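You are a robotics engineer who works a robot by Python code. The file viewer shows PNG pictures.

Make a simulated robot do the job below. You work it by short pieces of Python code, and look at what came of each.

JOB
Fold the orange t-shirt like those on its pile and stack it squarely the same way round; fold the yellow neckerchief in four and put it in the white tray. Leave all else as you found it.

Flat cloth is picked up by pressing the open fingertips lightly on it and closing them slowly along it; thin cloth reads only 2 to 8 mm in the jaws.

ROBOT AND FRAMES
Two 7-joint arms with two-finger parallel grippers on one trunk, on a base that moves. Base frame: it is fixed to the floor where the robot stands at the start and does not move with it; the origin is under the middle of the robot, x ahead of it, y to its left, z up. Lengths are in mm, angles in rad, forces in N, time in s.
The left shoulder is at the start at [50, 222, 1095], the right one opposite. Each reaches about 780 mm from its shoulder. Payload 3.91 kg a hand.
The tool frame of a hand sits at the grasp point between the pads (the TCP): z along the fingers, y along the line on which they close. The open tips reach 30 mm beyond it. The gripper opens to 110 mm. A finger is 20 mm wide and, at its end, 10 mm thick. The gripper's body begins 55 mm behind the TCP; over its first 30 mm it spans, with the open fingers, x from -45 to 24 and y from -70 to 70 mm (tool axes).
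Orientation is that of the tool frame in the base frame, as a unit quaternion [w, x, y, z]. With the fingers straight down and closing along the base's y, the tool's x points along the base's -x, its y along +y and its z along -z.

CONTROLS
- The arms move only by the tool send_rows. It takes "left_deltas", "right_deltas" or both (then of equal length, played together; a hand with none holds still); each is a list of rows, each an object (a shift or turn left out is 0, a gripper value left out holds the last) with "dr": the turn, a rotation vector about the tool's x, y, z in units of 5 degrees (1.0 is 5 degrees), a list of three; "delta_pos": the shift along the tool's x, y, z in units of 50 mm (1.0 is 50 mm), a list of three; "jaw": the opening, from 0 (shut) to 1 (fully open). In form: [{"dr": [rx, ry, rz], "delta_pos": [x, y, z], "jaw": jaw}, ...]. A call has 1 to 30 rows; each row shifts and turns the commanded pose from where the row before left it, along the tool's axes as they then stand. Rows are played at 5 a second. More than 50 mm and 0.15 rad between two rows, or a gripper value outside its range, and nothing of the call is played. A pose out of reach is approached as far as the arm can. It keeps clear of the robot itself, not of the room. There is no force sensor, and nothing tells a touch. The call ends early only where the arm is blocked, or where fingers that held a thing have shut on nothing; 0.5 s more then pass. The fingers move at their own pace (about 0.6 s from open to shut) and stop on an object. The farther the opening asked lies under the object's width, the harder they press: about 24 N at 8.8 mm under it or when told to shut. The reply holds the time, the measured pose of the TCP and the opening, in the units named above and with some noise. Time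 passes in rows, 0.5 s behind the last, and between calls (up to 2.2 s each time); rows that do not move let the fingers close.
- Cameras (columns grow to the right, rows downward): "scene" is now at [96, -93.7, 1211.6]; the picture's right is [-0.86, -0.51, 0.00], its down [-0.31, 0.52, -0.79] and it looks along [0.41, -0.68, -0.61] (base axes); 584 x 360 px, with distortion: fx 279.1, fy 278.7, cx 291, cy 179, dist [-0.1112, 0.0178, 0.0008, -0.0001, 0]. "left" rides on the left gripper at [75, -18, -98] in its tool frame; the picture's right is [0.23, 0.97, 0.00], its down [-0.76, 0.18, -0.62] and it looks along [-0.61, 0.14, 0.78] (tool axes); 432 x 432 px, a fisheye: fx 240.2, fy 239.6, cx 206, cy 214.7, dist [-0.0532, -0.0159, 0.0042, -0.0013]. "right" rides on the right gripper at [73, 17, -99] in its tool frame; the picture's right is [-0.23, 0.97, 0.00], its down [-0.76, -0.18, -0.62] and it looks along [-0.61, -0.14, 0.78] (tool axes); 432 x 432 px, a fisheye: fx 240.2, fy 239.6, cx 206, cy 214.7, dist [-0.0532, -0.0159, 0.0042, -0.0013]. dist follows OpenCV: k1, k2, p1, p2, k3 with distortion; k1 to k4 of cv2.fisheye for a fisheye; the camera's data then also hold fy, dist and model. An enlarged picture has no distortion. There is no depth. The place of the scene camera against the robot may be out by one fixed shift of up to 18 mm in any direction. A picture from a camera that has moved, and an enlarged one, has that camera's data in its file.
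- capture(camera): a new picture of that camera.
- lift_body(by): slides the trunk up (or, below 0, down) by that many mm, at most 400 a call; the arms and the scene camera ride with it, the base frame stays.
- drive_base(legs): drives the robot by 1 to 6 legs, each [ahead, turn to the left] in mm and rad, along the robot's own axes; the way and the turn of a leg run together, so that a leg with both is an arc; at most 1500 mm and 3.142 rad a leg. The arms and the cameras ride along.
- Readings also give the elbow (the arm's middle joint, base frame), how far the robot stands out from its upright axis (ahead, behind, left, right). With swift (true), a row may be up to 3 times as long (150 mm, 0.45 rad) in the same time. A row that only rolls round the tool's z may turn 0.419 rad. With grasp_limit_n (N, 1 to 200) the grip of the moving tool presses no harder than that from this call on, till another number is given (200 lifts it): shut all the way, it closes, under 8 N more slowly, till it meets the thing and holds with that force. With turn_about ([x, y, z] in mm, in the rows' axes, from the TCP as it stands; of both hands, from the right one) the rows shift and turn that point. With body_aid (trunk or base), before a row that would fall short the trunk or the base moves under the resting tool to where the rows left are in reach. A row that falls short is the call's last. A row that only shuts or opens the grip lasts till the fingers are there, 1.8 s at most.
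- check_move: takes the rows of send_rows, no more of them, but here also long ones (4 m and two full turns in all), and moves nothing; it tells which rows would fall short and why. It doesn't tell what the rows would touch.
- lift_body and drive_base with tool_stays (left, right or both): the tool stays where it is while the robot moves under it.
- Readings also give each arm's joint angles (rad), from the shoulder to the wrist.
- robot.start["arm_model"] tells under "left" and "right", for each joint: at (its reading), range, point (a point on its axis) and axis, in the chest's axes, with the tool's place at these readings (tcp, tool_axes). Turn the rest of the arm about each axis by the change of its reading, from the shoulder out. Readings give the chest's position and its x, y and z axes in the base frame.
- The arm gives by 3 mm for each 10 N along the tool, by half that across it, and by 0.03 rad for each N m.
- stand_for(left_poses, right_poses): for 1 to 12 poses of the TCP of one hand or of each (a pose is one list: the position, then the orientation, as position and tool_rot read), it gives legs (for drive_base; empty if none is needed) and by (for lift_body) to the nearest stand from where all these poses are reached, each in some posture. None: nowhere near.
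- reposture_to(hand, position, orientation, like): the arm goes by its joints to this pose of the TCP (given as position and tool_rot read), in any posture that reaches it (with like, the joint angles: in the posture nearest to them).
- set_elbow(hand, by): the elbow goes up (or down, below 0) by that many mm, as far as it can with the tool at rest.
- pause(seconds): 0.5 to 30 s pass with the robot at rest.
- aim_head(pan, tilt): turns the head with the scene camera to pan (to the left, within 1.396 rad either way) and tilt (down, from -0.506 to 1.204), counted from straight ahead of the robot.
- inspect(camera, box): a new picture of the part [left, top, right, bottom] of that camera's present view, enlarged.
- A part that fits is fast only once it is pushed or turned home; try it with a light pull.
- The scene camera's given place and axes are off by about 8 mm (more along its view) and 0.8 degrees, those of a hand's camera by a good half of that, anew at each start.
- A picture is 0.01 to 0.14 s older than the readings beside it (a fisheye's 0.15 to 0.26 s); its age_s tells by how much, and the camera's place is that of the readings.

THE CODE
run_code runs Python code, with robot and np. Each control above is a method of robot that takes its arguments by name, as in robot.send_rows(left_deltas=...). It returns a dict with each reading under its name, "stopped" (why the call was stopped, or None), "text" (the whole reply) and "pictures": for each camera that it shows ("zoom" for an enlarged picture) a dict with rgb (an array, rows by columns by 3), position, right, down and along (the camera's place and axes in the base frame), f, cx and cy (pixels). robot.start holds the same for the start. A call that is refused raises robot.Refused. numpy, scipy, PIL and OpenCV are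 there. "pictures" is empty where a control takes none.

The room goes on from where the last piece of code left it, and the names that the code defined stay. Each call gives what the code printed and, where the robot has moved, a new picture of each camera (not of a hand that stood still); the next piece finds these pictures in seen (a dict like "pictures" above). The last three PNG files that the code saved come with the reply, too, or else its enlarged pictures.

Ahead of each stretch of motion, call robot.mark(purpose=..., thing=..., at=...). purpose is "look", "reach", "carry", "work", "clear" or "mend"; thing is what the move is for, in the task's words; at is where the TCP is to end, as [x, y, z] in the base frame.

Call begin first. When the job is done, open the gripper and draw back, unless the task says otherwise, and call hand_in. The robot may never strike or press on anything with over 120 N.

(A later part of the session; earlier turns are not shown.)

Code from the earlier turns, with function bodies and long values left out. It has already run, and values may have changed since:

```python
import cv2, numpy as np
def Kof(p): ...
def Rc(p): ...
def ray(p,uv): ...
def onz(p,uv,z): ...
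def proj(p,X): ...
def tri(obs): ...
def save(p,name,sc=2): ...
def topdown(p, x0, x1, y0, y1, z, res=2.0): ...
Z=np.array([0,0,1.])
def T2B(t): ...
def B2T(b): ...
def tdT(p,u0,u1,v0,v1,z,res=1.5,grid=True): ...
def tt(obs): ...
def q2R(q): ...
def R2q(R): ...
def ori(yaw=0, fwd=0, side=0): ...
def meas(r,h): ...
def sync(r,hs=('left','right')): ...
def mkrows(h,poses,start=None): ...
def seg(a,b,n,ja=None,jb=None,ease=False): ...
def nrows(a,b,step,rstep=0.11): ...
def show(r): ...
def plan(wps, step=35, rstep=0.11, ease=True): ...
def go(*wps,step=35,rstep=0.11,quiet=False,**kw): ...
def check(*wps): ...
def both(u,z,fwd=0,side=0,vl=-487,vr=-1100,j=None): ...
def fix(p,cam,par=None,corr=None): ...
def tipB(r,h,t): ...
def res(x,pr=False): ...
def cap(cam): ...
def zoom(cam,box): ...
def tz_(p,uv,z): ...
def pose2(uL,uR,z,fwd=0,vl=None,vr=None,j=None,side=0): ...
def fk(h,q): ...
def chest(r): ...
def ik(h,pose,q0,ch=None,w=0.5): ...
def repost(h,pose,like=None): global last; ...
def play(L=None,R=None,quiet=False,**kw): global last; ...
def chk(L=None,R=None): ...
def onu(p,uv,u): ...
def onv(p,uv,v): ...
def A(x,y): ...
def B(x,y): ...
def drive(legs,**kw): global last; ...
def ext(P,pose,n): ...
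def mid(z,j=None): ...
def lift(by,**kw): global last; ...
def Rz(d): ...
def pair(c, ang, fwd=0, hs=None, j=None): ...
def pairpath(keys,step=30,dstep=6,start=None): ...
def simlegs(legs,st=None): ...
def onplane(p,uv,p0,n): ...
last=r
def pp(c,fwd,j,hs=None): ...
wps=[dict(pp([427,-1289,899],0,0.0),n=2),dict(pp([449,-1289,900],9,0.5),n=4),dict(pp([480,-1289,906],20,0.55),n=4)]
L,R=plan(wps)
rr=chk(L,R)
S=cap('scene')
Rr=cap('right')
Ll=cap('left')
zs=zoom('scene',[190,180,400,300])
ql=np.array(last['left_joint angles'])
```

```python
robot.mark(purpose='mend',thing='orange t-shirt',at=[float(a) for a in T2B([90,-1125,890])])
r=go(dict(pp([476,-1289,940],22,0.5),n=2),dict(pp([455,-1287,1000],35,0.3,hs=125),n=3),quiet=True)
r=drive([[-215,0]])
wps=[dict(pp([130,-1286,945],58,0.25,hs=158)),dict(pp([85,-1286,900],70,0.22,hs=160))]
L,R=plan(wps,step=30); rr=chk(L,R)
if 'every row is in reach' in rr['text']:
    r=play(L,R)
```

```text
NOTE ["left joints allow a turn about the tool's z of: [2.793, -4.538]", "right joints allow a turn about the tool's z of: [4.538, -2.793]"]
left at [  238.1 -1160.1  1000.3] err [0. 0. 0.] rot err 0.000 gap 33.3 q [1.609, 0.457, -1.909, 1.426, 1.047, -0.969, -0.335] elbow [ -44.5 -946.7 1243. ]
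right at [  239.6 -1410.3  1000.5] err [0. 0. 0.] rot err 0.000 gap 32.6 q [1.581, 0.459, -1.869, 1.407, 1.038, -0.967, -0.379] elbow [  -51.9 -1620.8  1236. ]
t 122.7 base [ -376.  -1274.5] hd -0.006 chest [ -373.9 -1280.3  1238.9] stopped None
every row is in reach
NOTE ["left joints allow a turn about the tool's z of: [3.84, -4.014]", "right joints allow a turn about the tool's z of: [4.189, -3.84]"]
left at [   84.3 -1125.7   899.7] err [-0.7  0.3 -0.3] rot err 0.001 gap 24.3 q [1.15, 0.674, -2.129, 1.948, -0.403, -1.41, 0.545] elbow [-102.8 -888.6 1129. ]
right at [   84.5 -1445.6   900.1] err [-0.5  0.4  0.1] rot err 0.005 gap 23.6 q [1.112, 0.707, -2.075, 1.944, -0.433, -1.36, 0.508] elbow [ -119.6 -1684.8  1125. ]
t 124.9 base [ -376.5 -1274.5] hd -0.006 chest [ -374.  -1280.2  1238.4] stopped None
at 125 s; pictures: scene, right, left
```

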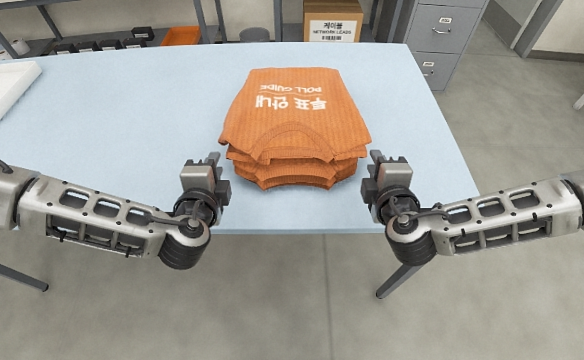

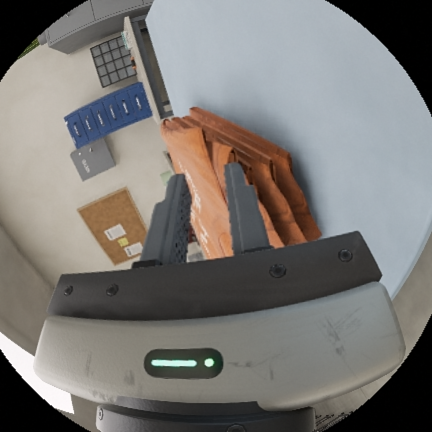

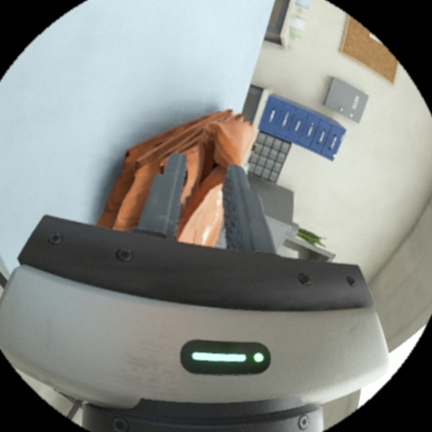

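```python
def upright(p,size=700,scale=None):
    al=np.array(p['along'],float); rt=np.cross(al,Z); rt/=np.linalg.norm(rt); dn=np.cross(al,rt)
    h,w=p['rgb'].shape[:2]; f=p['f']*(scale or size/h)
    q=dict(position=p['position'],right=rt,down=dn,along=al,f=f,fy=f,cx=size/2,cy=size/2,model=None)
    gx,gy=np.meshgrid(np.arange(size),np.arange(size))
    d=np.c_[(gx.ravel()-size/2)/f,(gy.ravel()-size/2)/f,np.ones(size*size)]@Rc(q).T
    uv=proj(p,np.array(p['position'])+d*300).reshape(size,size,2).astype(np.float32)
    q['rgb']=cv2.remap(np.array(p['rgb'],np.uint8),uv[...,0],uv[...,1],cv2.INTER_CUBIC); return q
ul=upright(zoom('left',[150,90,280,220]),640); ur=upright(zoom('right',[145,85,275,215]),640)
save(np.hstack([ul['rgb'],ur['rgb']]),'b.png',1)
zs=zoom('scene',[205,110,385,200]); save(zs,'a.png',2)
print(B2T(ul['position']),B2T(ur['position']),B2T(zs['position']))
```

```text
[  -15.5 -1057.2   919.9] [  -13.9 -1520.6   918. ] [ -250.8 -1279.6  1324.6]
at 125 s; pictures: b.png, a.png
```

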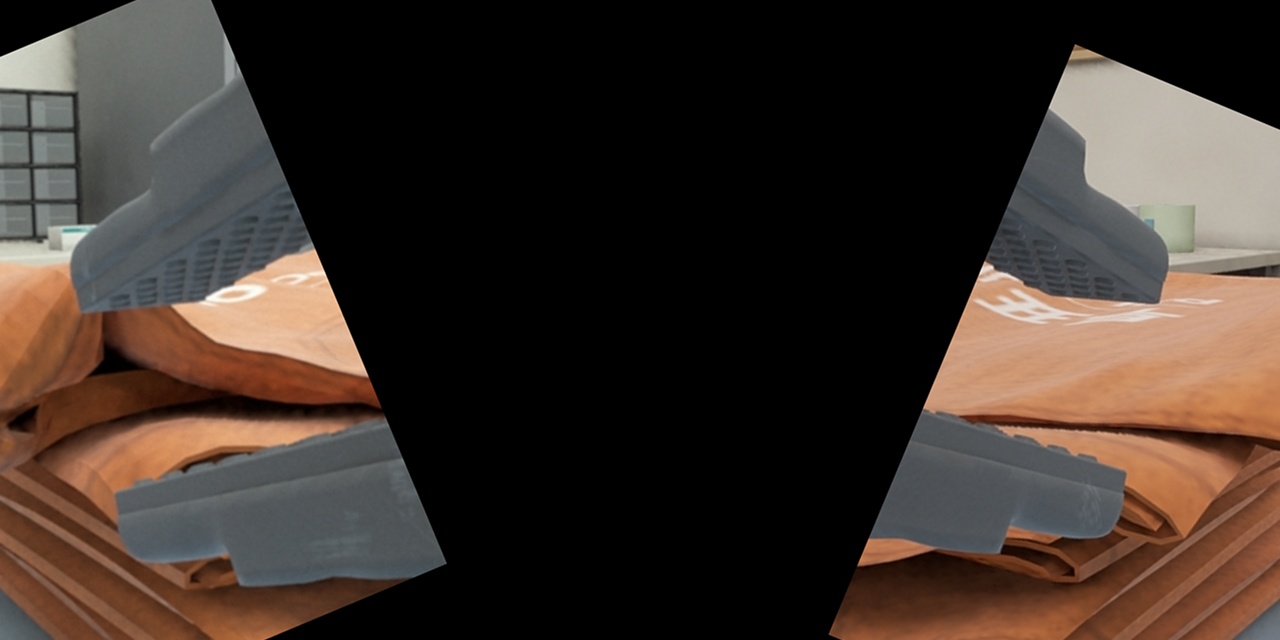

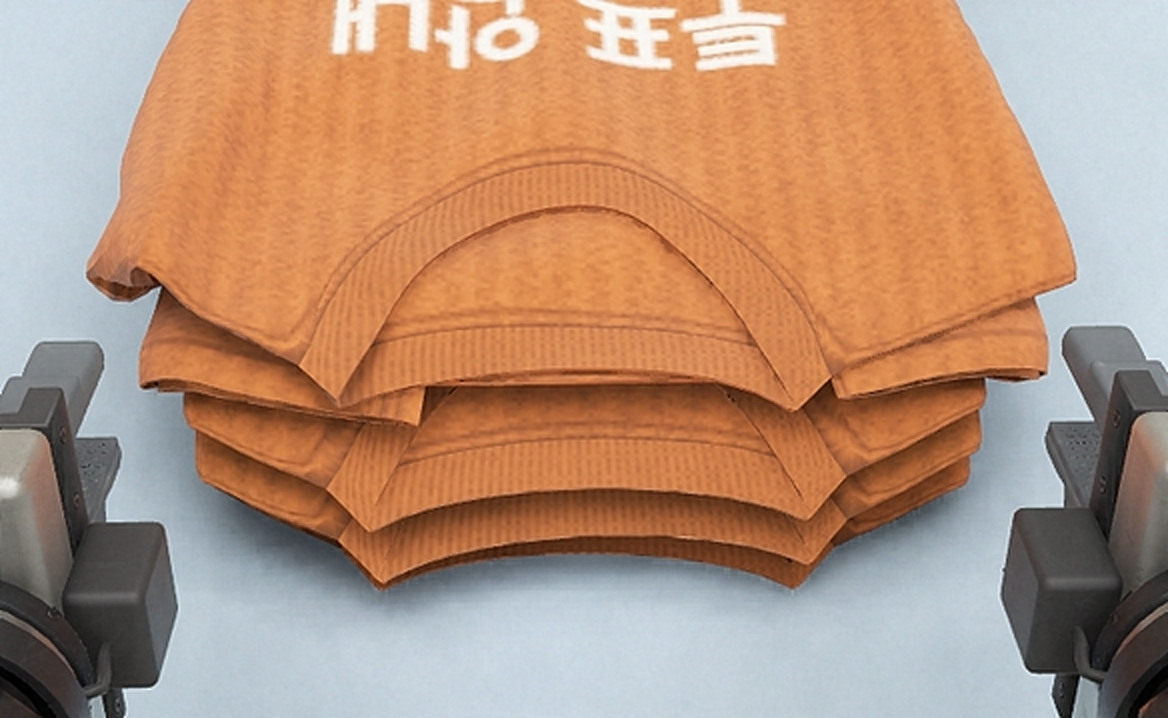

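```python
ul=upright(zoom('left',[150,70,290,210]),640); ur=upright(zoom('right',[135,75,275,215]),640)
save(np.hstack([ul['rgb'],ur['rgb']]),'b.png',1)
ul2=upright(zoom('left',[185,100,265,180]),640); ur2=upright(zoom('right',[165,100,245,180]),640)
save(np.hstack([ul2['rgb'],ur2['rgb']]),'c.png',1)
```

```text
at 125 s; pictures: b.png, c.png
```

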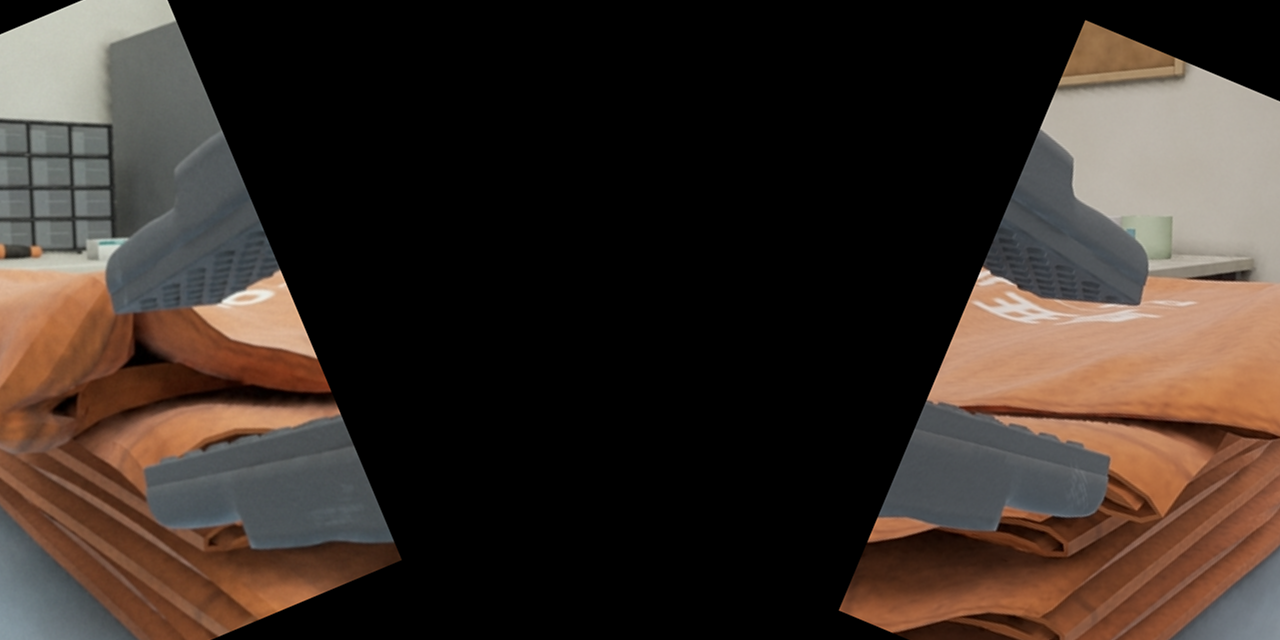

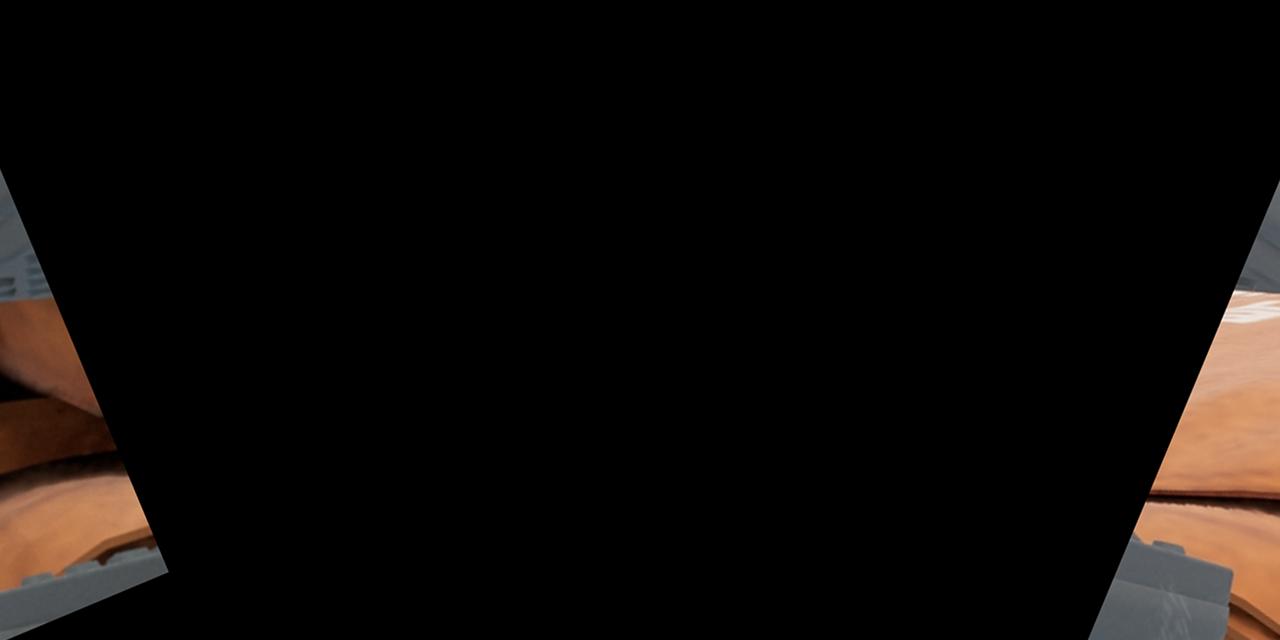

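```python
def upright(p,size=700,scale=1.0):
    h,w=p['rgb'].shape[:2]
    d=ray(p,[(w/2,h/2),(w/2+10,h/2),(w/2,h/2+10)]); al=d[0]; f=10/np.mean([np.arccos(d[0]@d[1]),np.arccos(d[0]@d[2])])*size/h*scale
    rt=np.cross(al,Z); rt/=np.linalg.norm(rt); dn=np.cross(al,rt)
    q=dict(position=p['position'],right=rt,down=dn,along=al,f=f,fy=f,cx=size/2,cy=size/2,model=None)
    gx,gy=np.meshgrid(np.arange(size),np.arange(size))
    d=np.c_[(gx.ravel()-size/2)/f,(gy.ravel()-size/2)/f,np.ones(size*size)]@Rc(q).T
    uv=proj(p,np.array(p['position'])+d*300).reshape(size,size,2).astype(np.float32)
    q['rgb']=cv2.remap(np.array(p['rgb'],np.uint8),uv[...,0],uv[...,1],cv2.INTER_CUBIC); return q
ul=upright(zoom('left',[150,80,280,210]),640); ur=upright(zoom('right',[145,85,275,215]),640)
save(np.hstack([ul['rgb'],ur['rgb']]),'b.png',1)
ul2=upright(zoom('left',[188,105,258,175]),640); ur2=upright(zoom('right',[170,105,240,175]),640)
save(np.hstack([ul2['rgb'],ur2['rgb']]),'c.png',1)
```

```text
at 125 s; pictures: b.png, c.png
```

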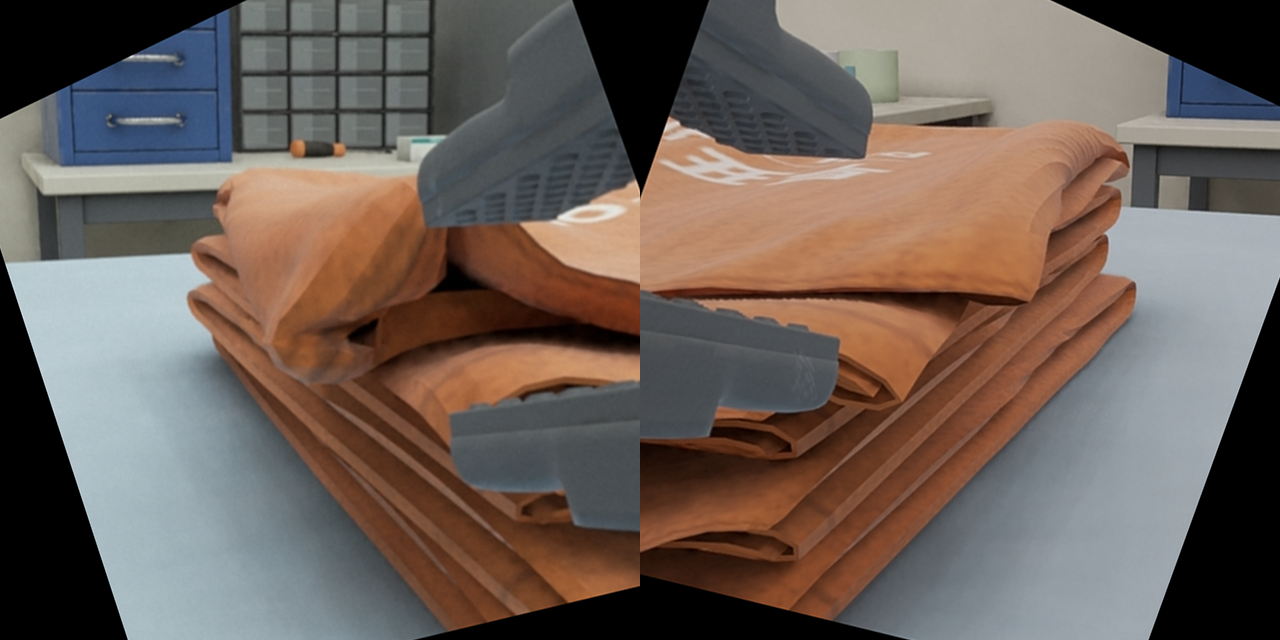

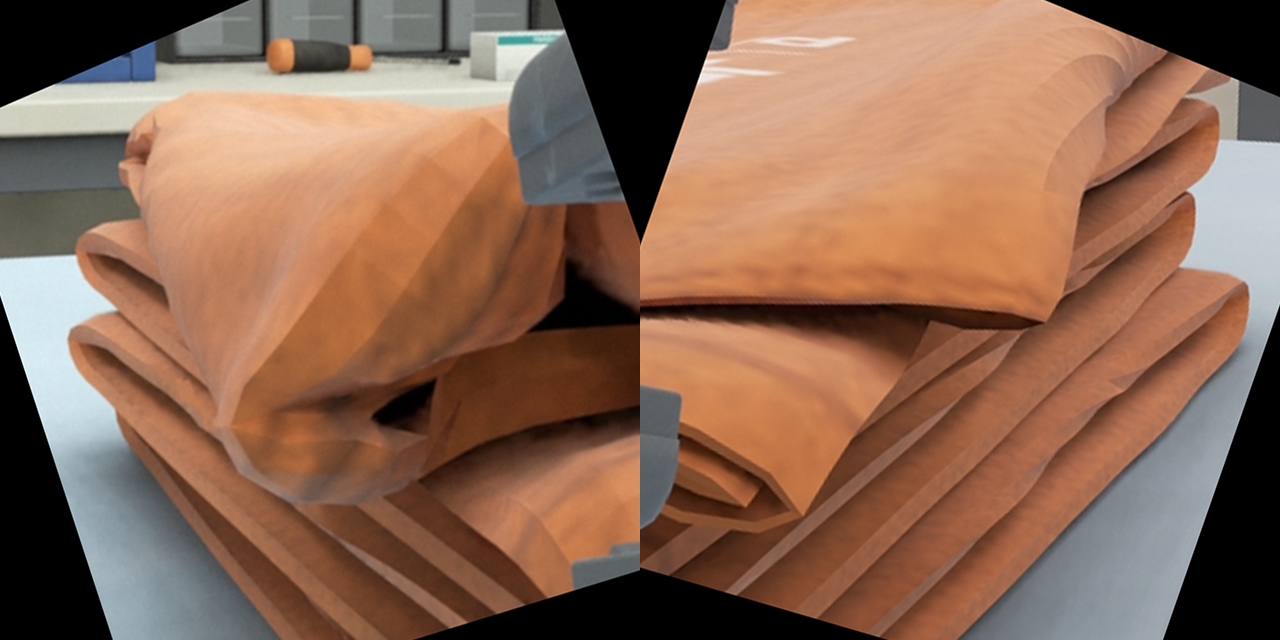

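```python
def H(x,y): return (x/2,y/2)
print('L tip',tt([(zs,H(87,275)),(ul2,(220,425))]))
print('L bunch front',tt([(zs,H(128,300)),(ul2,(375,498))]))
print('L kink',tt([(zs,H(148,270)),(ul2,(565,205))]))
print('L panel edge',tt([(zs,H(163,288)),(ul,(520,225))]))
print('R tip',tt([(zs,H(1076,282)),(ur2,(405,322))]))
print('R hem corner',tt([(zs,H(1045,377)),(ur2,(165,515))]))
for u in (180,190,200,215): print(u,'L flap edge',onu(ul2,[(440,370),(540,335),(635,325),(440,460),(540,415),(590,290)],u).round(0).tolist())
print('R panel edge',[tz_(zs,[H(1030,298),H(950,330),H(870,357),H(835,375)],z).round(0).tolist() for z in (870,880)])
print('R panel edge cam',onu(ur2,[(250,303),(100,300),(0,303)],170).round(0).tolist())
print('R hem top',onu(ur2,[(40,415),(100,450)],140).round(0).tolist())
```

```text
L tip (array([  188.4, -1112.6,   868.1]), [0.2, 0.2])
L bunch front (array([  181.8, -1127.2,   861.1]), [0.7, 0.7])
L kink (array([  166. , -1142. ,   893.4]), [0.2, 0.2])
L panel edge (array([  154.1, -1149.9,   895.8]), [1.1, 1.1])
R tip (array([  179. , -1460.3,   867.3]), [0.1, 0.1])
R hem corner (array([  146.9, -1447.1,   855.1]), [0.7, 0.7])
180 L flap edge [[180.0, -1134.0, 874.0], [180.0, -1146.0, 878.0], [180.0, -1157.0, 878.0], [180.0, -1134.0, 865.0], [180.0, -1146.0, 869.0], [180.0, -1152.0, 882.0]]
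190 L flap edge [[190.0, -1138.0, 872.0], [190.0, -1150.0, 875.0], [190.0, -1162.0, 876.0], [190.0, -1138.0, 862.0], [190.0, -1150.0, 866.0], [190.0, -1156.0, 880.0]]
200 L flap edge [[200.0, -1142.0, 870.0], [200.0, -1155.0, 873.0], [200.0, -1167.0, 874.0], [200.0, -1142.0, 859.0], [200.0, -1155.0, 863.0], [200.0, -1161.0, 878.0]]
215 L flap edge [[215.0, -1148.0, 866.0], [215.0, -1162.0, 870.0], [215.0, -1175.0, 870.0], [215.0, -1148.0, 855.0], [215.0, -1162.0, 860.0], [215.0, -1168.0, 875.0]]
R panel edge [[[169.0, -1442.0, 870.0], [155.0, -1413.0, 870.0], [143.0, -1384.0, 870.0], [136.0, -1371.0, 870.0]], [[160.0, -1439.0, 880.0], [146.0, -1410.0, 880.0], [135.0, -1382.0, 880.0], [127.0, -1369.0, 880.0]]]
R panel edge cam [[170.0, -1447.0, 870.0], [170.0, -1430.0, 869.0], [170.0, -1419.0, 868.0]]
R hem top [[140.0, -1439.0, 866.0], [140.0, -1445.0, 864.0]]
at 125 s; pictures: none, as the robot has not moved
```

```python
VP=-1286
robot.mark(purpose='mend',thing='orange t-shirt',at=[float(a) for a in T2B([120,VP+100,894])])
wps=[dict(pp([125,VP,935],55,0.22,hs=125)),dict(pp([178,VP,925],45,0.22,hs=100)),dict(pp([180,VP,893],45,0.22,hs=100),n=4)]
L,R=plan(wps,step=28); rr=chk(L,R)
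if 'every row is in reach' in rr['text']:
    r=play(L,R)
    zs=zoom('scene',[205,110,385,200]); save(zs,'a.png',2)
```

```text
every row is in reach
NOTE ["left joints allow a turn about the tool's z of: [3.665, -4.189]", "right joints allow a turn about the tool's z of: [4.189, -3.665]"]
left at [  178.3 -1186.3   901.5] err [-1.7 -0.3  8.5] rot err 0.014 gap 22.6 q [1.326, 0.443, -1.944, 1.581, 0.407, -1.03, 0.147] elbow [ -53.8 -950.3 1166. ]
right at [  178.2 -1386.2   900.5] err [-1.8 -0.2  7.5] rot err 0.011 gap 21.9 q [1.3, 0.459, -1.908, 1.576, 0.398, -1.016, 0.096] elbow [  -63.9 -1620.   1160. ]
t 127.4 base [ -376.6 -1277.4] hd -0.006 chest [ -377.4 -1280.2  1240.1] stopped None
at 127 s; pictures: scene, right, left, a.png
```

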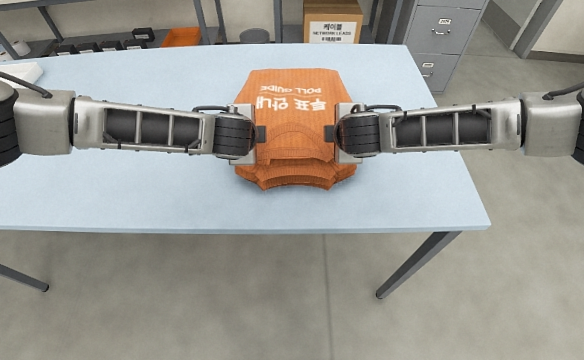

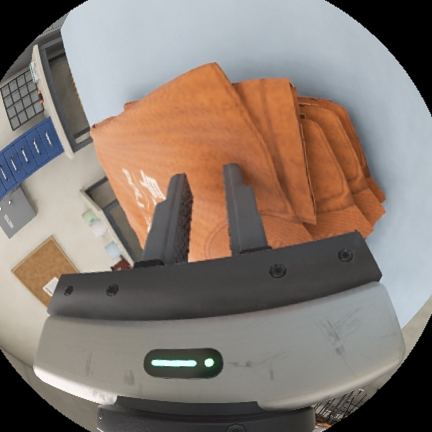

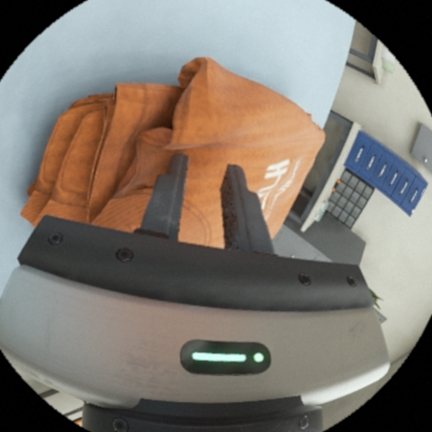

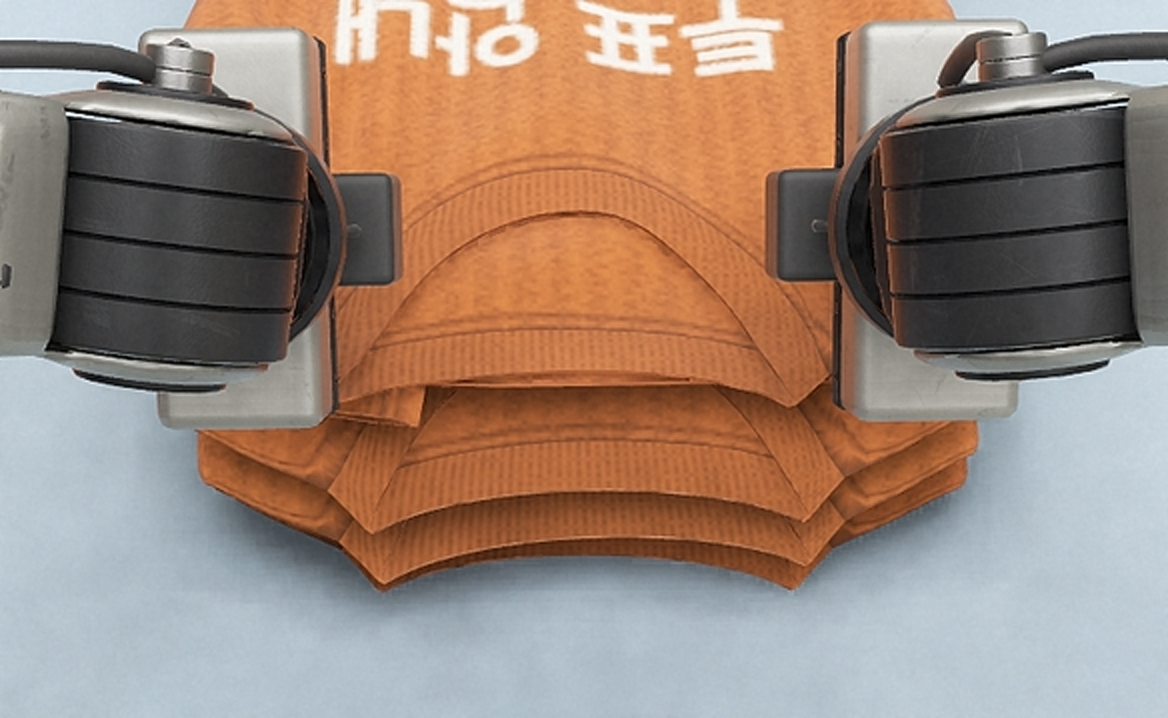

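```python
r=go(dict(pp([179,VP,899.5],45,0.22,hs=100),n=1),dict(pp([100,VP,899.5],45,0.22,hs=100),n=8))
zs=zoom('scene',[205,110,385,215]); save(zs,'a.png',2)
```

```text
NOTE ["left joints allow a turn about the tool's z of: [3.84, -4.014]", "right joints allow a turn about the tool's z of: [4.189, -3.84]"]
left at [  100.5 -1186.5   901.1] err [ 0.5 -0.5  1.6] rot err 0.012 gap 23.5 q [1.299, 0.525, -1.983, 1.892, 0.286, -1.244, 0.283] elbow [ -65.5 -927.9 1160. ]
right at [   99.3 -1386.3   900.7] err [-0.7 -0.3  1.2] rot err 0.003 gap 23.2 q [1.267, 0.553, -1.943, 1.895, 0.276, -1.227, 0.225] elbow [  -78.7 -1645.9  1153. ]
t 129.7 base [ -376.6 -1277.4] hd -0.006 chest [ -374.3 -1280.3  1239.2] stopped None
at 130 s; pictures: scene, right, left, a.png
```

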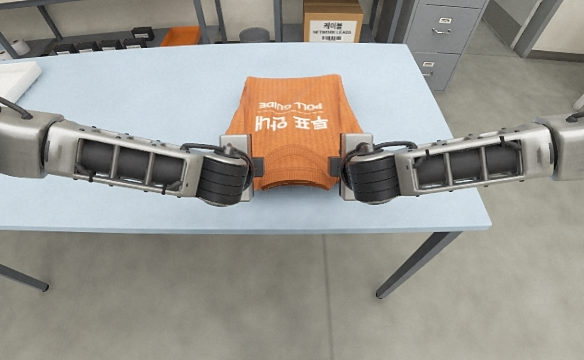

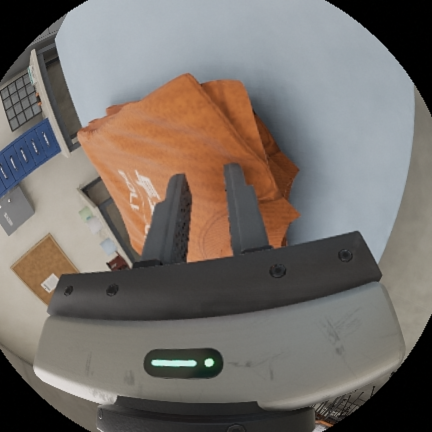

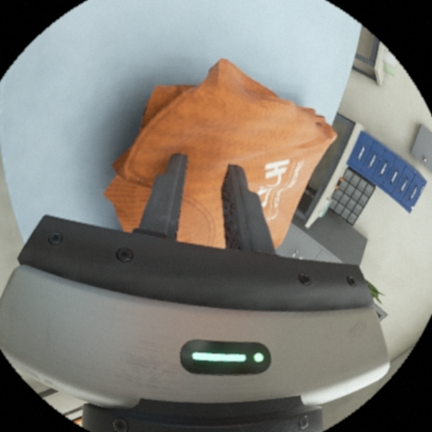

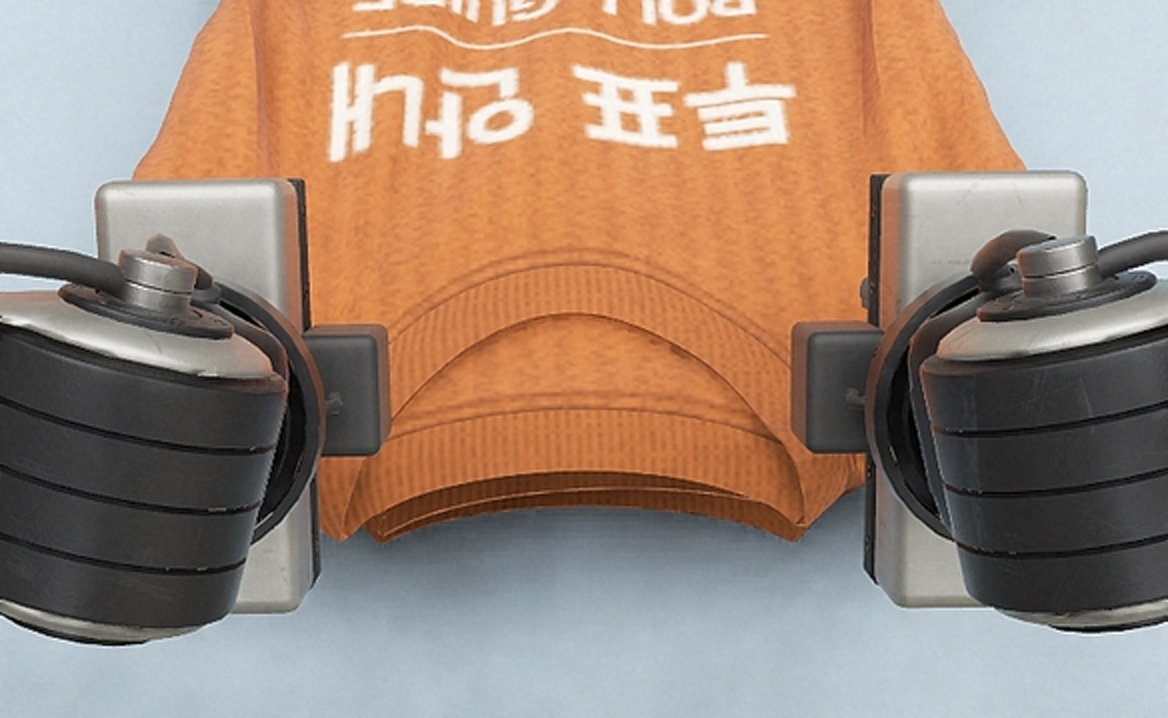

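```python
wps=[dict(pp([95,VP,918],47,0.22,hs=100),n=2),dict(pp([20,VP,915],62,0.35,hs=102)),dict(pp([-12,VP,878],72,0.45,hs=104))]
L,R=plan(wps,step=28); rr=chk(L,R)
if 'every row is in reach' in rr['text']:
    r=play(L,R)
    zs=zoom('scene',[205,70,385,215]); save(zs,'a.png',2)
    ul=upright(zoom('left',[130,70,300,240]),640); ur=upright(zoom('right',[125,75,295,245]),640)
    save(np.hstack([ul['rgb'],ur['rgb']]),'b.png',1)
```

```text
every row is in reach
NOTE ["left joints allow a turn about the tool's z of: [3.84, -3.142]", "right joints allow a turn about the tool's z of: [3.142, -3.84]"]
left at [  -12.6 -1181.8   877.5] err [-0.6  0.2 -0.5] rot err 0.005 gap 49.5 q [0.927, 0.475, -2.171, 1.993, -0.543, -1.772, 0.515] elbow [-110.3 -939.5 1066. ]
right at [  -12.8 -1389.8   878.1] err [-0.8  0.2  0.1] rot err 0.003 gap 49.9 q [0.915, 0.515, -2.152, 2.005, -0.576, -1.724, 0.494] elbow [ -122.8 -1636.9  1067. ]
t 131.8 base [ -376.6 -1277.4] hd -0.006 chest [ -374.  -1280.3  1239. ] stopped None
at 132 s; pictures: scene, right, left, a.png, b.png
```

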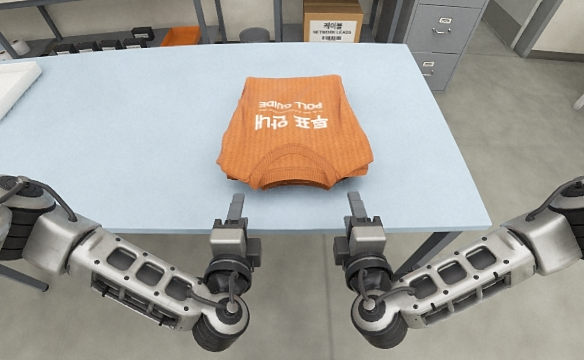

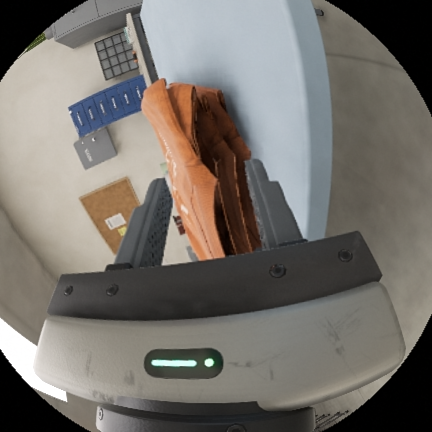

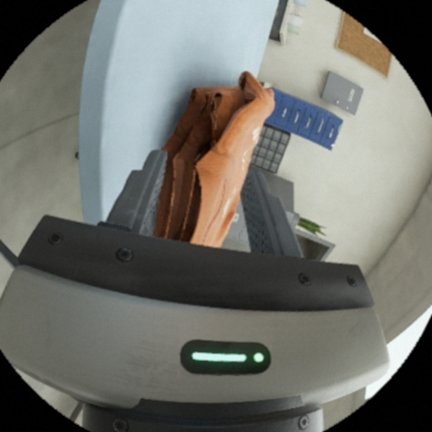

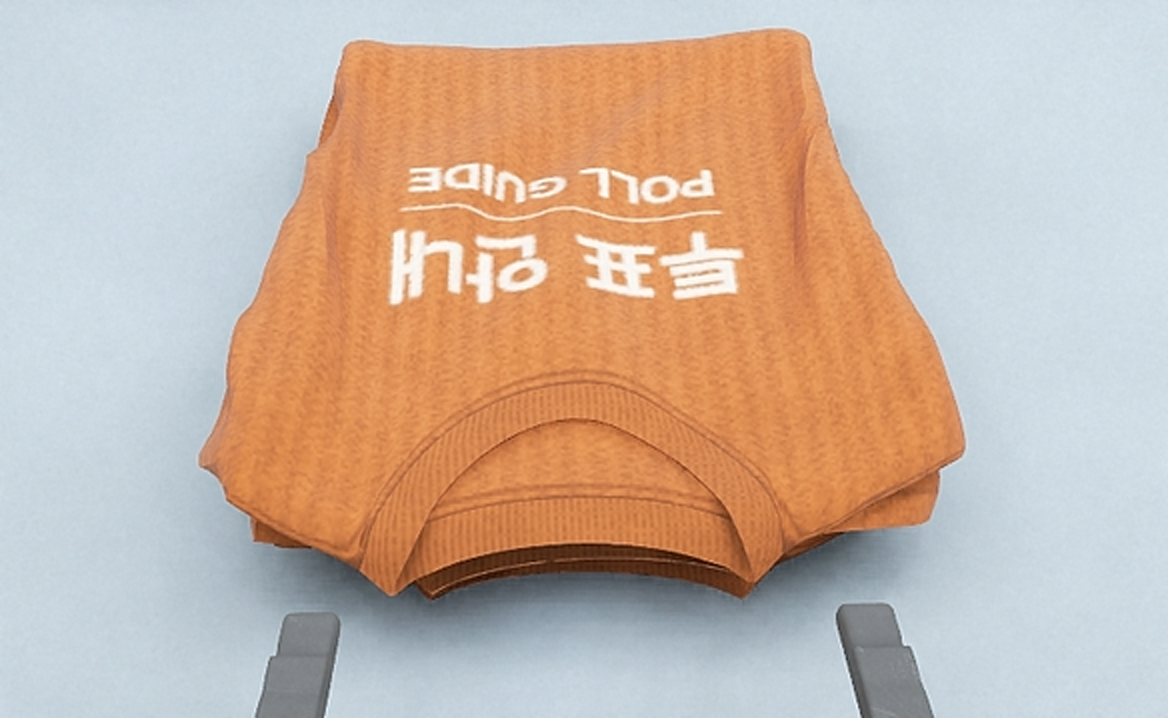

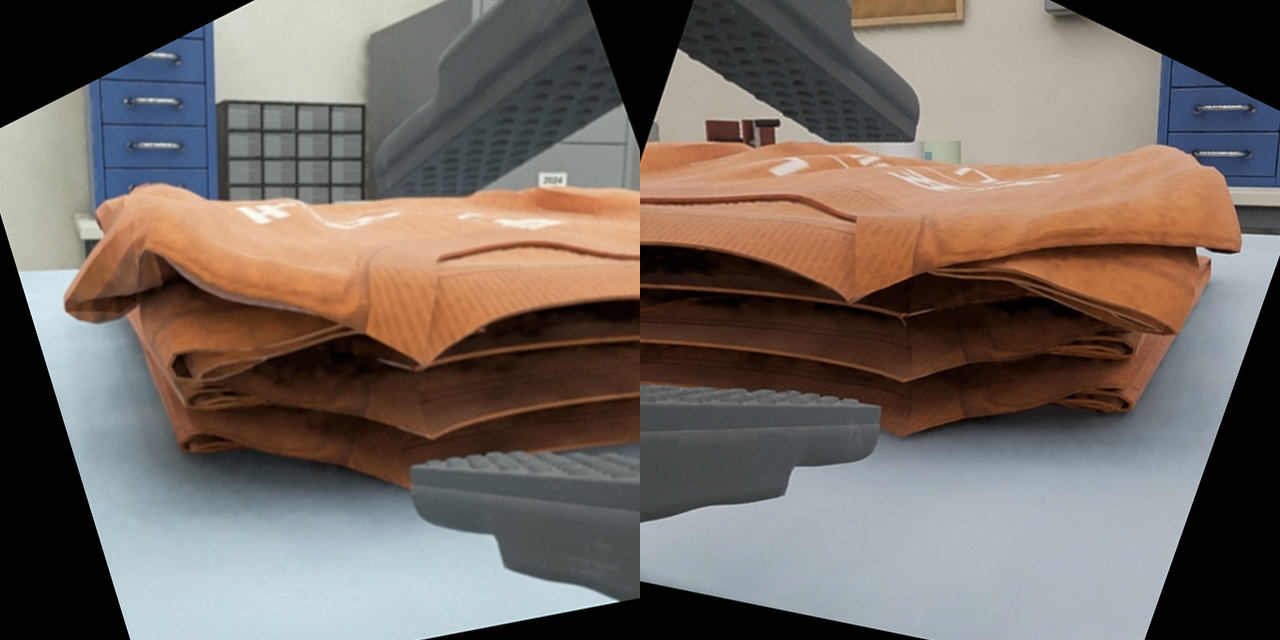

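```python
def Rr_(x,y): return (x-640,y)
print('L collar tip',tt([(zs,H(396,597)),(ul,(422,368))]))
print('R collar tip',tt([(zs,H(756,584)),(ur,Rr_(851,303))]))
print('L hem corner',tt([(zs,H(254,540)),(ul,(178,378))]))
print('R hem corner',tt([(zs,H(928,522)),(ur,Rr_(1172,334))]))
print('L tip',tt([(zs,H(199,464)),(ul,(64,303))]))
print('R tip',tt([(zs,H(962,458)),(ur,Rr_(1240,252))]))
print('pile L tip',tt([(zs,H(432,598)),(ul,(432,438))]))
print('far',tz_(zs,[H(350,42),H(570,50),H(795,32)],878))
save(tdT(zs,20,540,-1490,-1080,870,0.7),'td.png',1)
ul2=upright(zoom('left',[160,100,250,230]),640); ur2=upright(zoom('right',[175,100,265,230]),640)
save(np.hstack([ul2['rgb'],ur2['rgb']]),'c.png',1)
```

```text
L collar tip (array([   70.4, -1205.2,   845. ]), [0.7, 0.7])
R collar tip (array([   70.2, -1359.1,   849.6]), [1.0, 1.0])
L hem corner (array([  103.3, -1141.6,   840.6]), [2.1, 2.1])
R hem corner (array([  109.9, -1440.9,   839.3]), [1.1, 1.1])
L tip (array([  134.5, -1114.1,   858.1]), [0.3, 0.3])
R tip (array([  129.8, -1455.8,   860.6]), [0.2, 0.2])
pile L tip (array([   87.4, -1217.5,   818.4]), [0.7, 0.7])
far [[  424.7 -1160.7   878. ]
 [  414.1 -1284.8   878. ]
 [  428.2 -1412.2   878. ]]
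at 132 s; pictures: td.png, c.png
```

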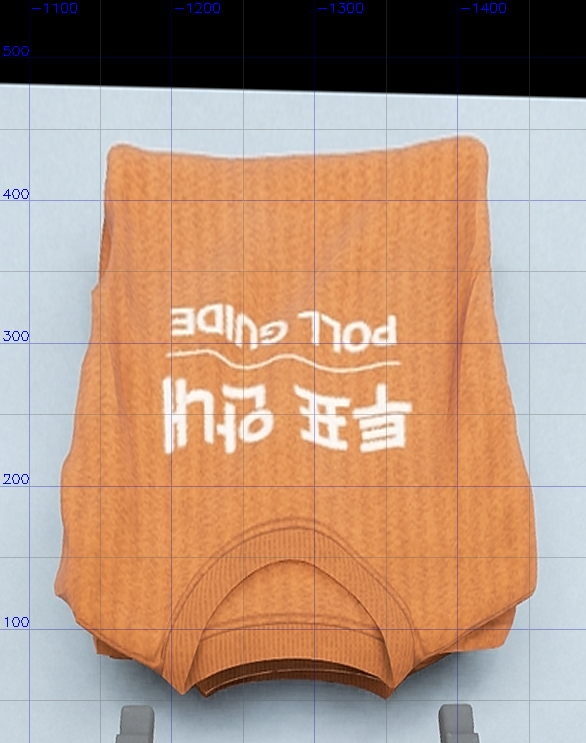

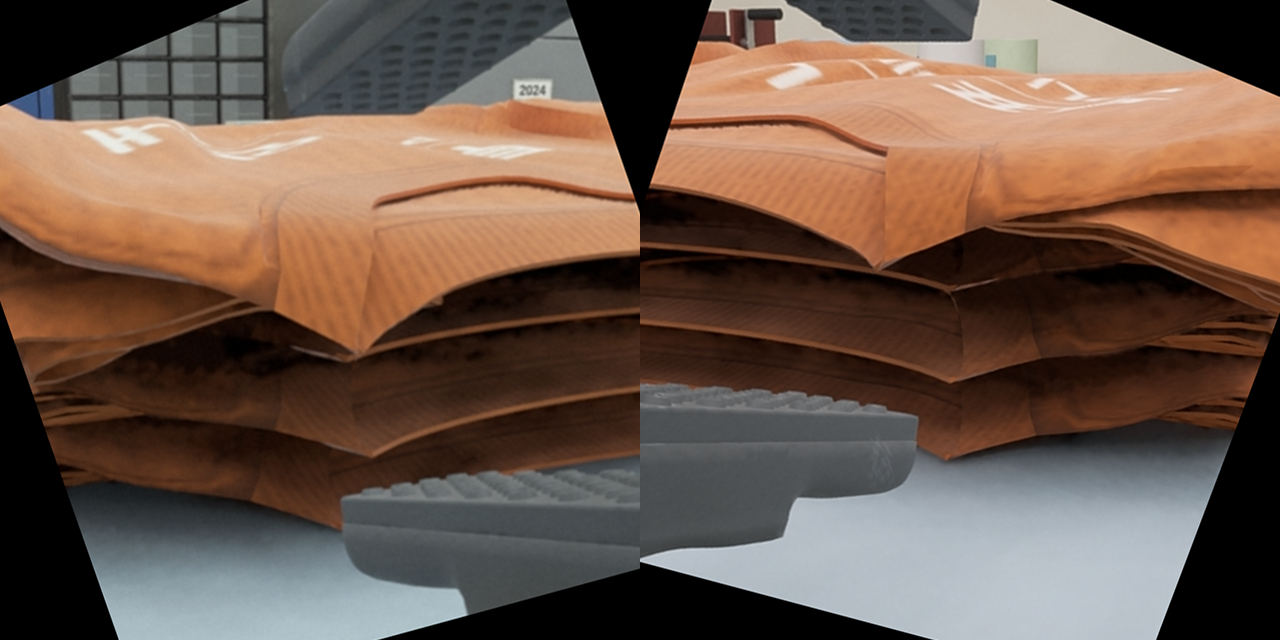

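```python
VP=-1285; HS=120.
wps=[dict(pp([40,VP,872],72,0.5)),dict(pp([97,VP,871],72,0.5),step=18)]
L,R=plan(wps,step=25); rr=chk(L,R)
if 'every row is in reach' in rr['text']:
    r=play(L,R)
    ul=upright(zoom('left',[125,85,285,245]),640); ur=upright(zoom('right',[135,90,295,250]),640)
    save(np.hstack([ul['rgb'],ur['rgb']]),'b.png',1)
```

```text
every row is in reach
NOTE ["left joints allow a turn about the tool's z of: [3.84, -3.491]", "right joints allow a turn about the tool's z of: [3.665, -3.84]"]
left at [   96.  -1164.8   871.3] err [-1.   0.2  0.3] rot err 0.006 gap 55.5 q [1.002, 0.531, -2.018, 1.758, -0.456, -1.41, 0.515] elbow [-101.6 -925.6 1089. ]
right at [   96.2 -1405.1   871.1] err [-0.8 -0.1  0.1] rot err 0.006 gap 55.9 q [0.998, 0.545, -2.007, 1.756, -0.469, -1.374, 0.506] elbow [ -110.5 -1644.   1090. ]
t 133.7 base [ -376.6 -1277.4] hd -0.006 chest [ -374.3 -1280.3  1239.6] stopped None
at 134 s; pictures: scene, right, left, b.png
```

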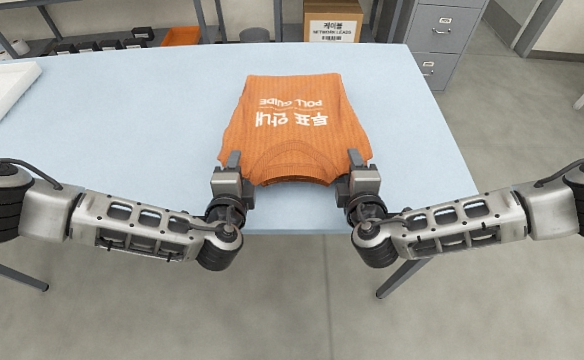

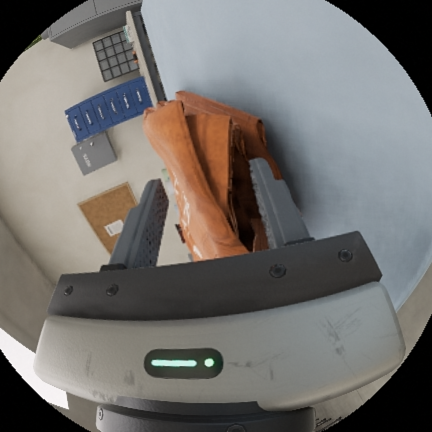

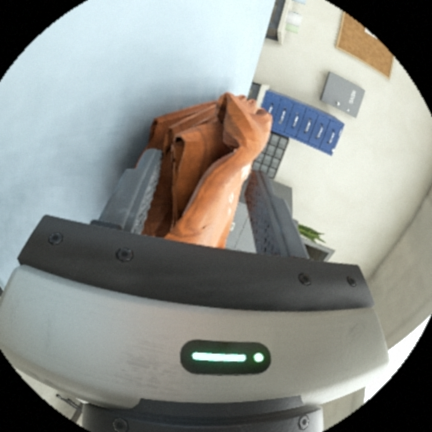

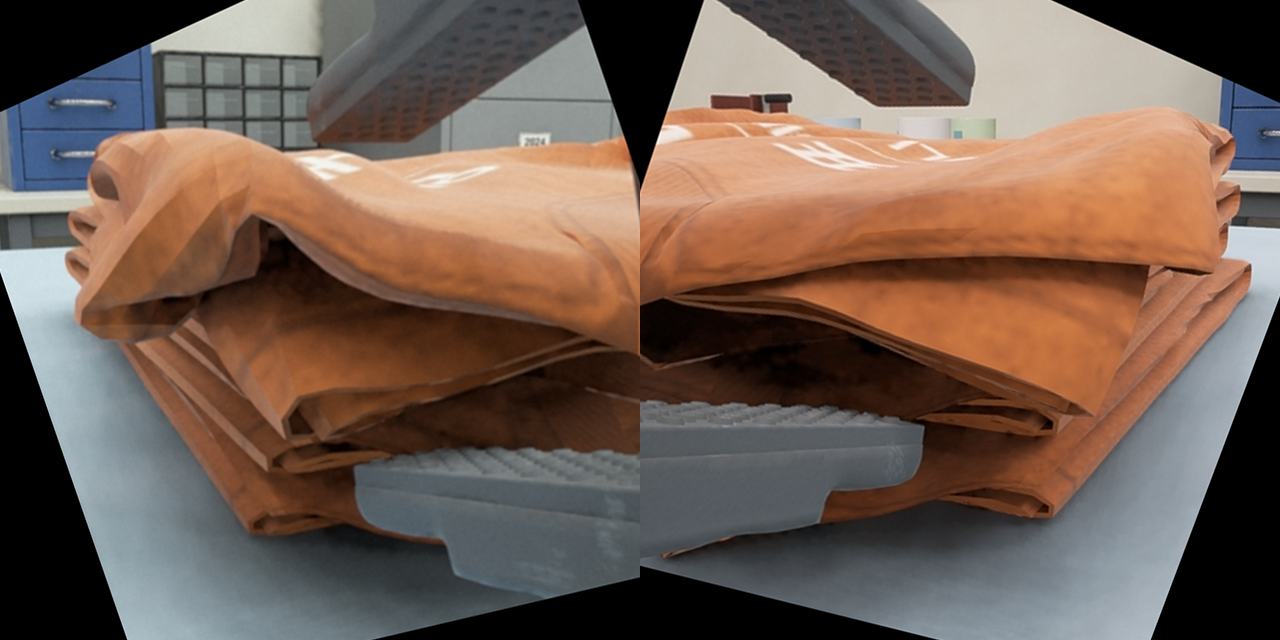

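```python
def bright(im,g=0.45): return (255*(np.array(im,float)/255)**g).astype(np.uint8)
ul2=upright(zoom('left',[135,125,215,215]),640); ur2=upright(zoom('right',[195,125,275,215]),640)
save(bright(np.hstack([ul2['rgb'],ur2['rgb']])),'c.png',1)
zs=zoom('scene',[225,130,365,200]); save(bright(zs['rgb'],0.7),'a.png',2)
```

```text
at 134 s; pictures: c.png, a.png
```

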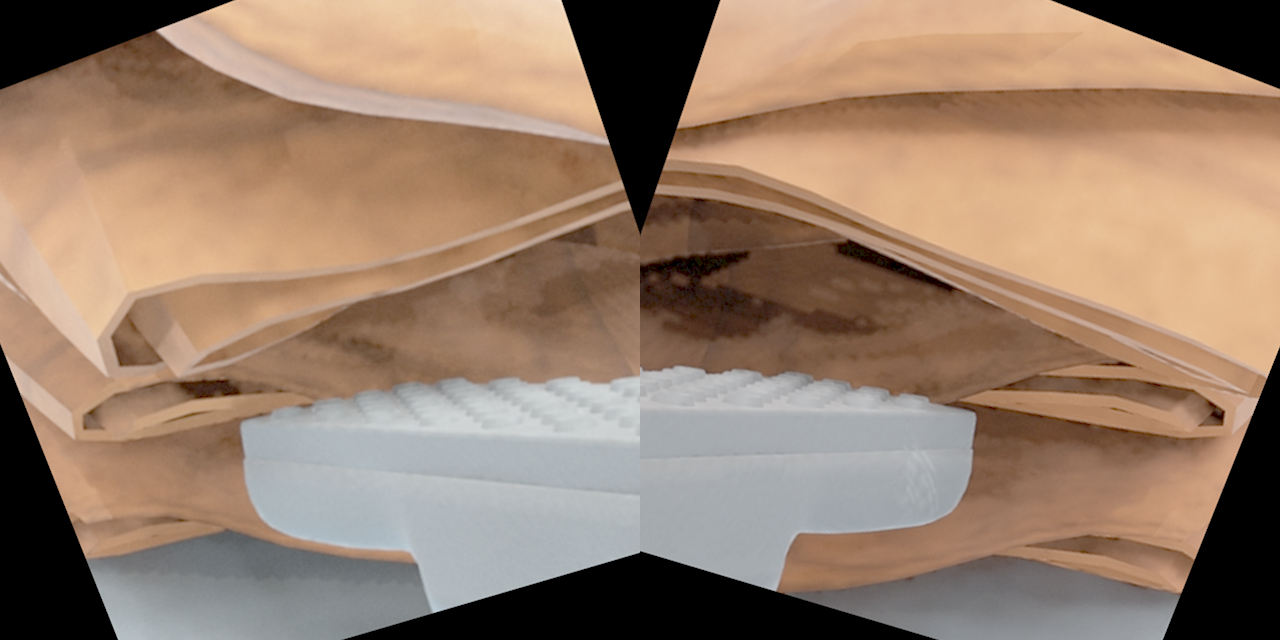

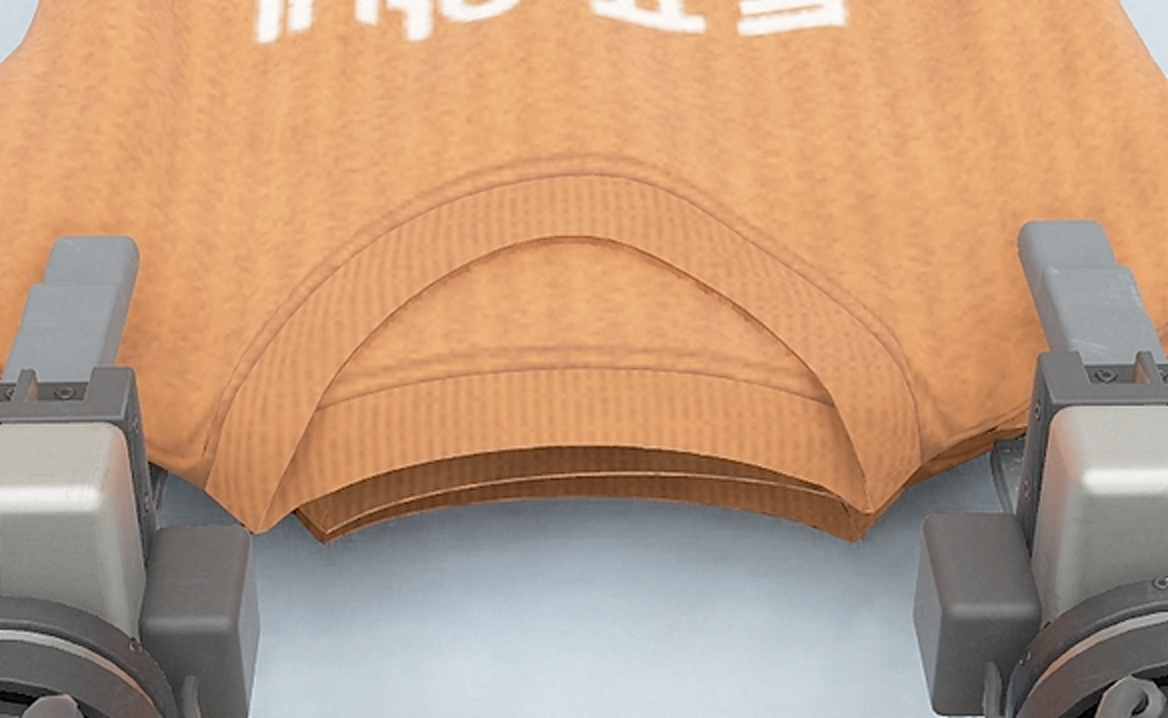

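```python
print(B2T(ur2['position']))
for z in (852,856): print(z,'R',tz_(ur2,[(0,255),(200,240)],z).round(0).tolist(),'L',tz_(ul2,[(550,240),(638,245)],z).round(0).tolist())
for u in (95,105,115): print(u,'R flap',onu(ur2,[(20,190),(200,228),(400,325),(600,392)],u).round(0).tolist(),'L flap',onu(ul2,[(620,208),(400,290),(190,372)],u).round(0).tolist())
print(onu(ur2,[(0,255),(200,240)],120).round(0),onu(ur2,[(335,412),(20,370)],116).round(0))
```

```text
[   -2.8 -1479.8   886.1]
852 R [[95.0, -1396.0, 852.0], [107.0, -1407.0, 852.0]] L [[101.0, -1177.0, 852.0], [97.0, -1183.0, 852.0]]
856 R [[84.0, -1406.0, 856.0], [94.0, -1416.0, 856.0]] L [[90.0, -1168.0, 856.0], [85.0, -1173.0, 856.0]]
95 R flap [[95.0, -1398.0, 858.0], [95.0, -1415.0, 857.0], [95.0, -1432.0, 852.0], [95.0, -1447.0, 849.0]] L flap [[95.0, -1179.0, 856.0], [95.0, -1158.0, 852.0], [95.0, -1141.0, 849.0]]
105 R flap [[105.0, -1390.0, 855.0], [105.0, -1409.0, 854.0], [105.0, -1427.0, 848.0], [105.0, -1443.0, 846.0]] L flap [[105.0, -1187.0, 853.0], [105.0, -1165.0, 848.0], [105.0, -1145.0, 845.0]]
115 R flap [[115.0, -1382.0, 852.0], [115.0, -1402.0, 851.0], [115.0, -1422.0, 845.0], [115.0, -1440.0, 842.0]] L flap [[115.0, -1196.0, 849.0], [115.0, -1171.0, 845.0], [115.0, -1150.0, 841.0]]
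[[  120. -1374.   843.]
 [  120. -1399.   848.]] [[  116. -1415.   835.]
 [  116. -1379.   833.]]
at 134 s; pictures: none, as the robot has not moved
```

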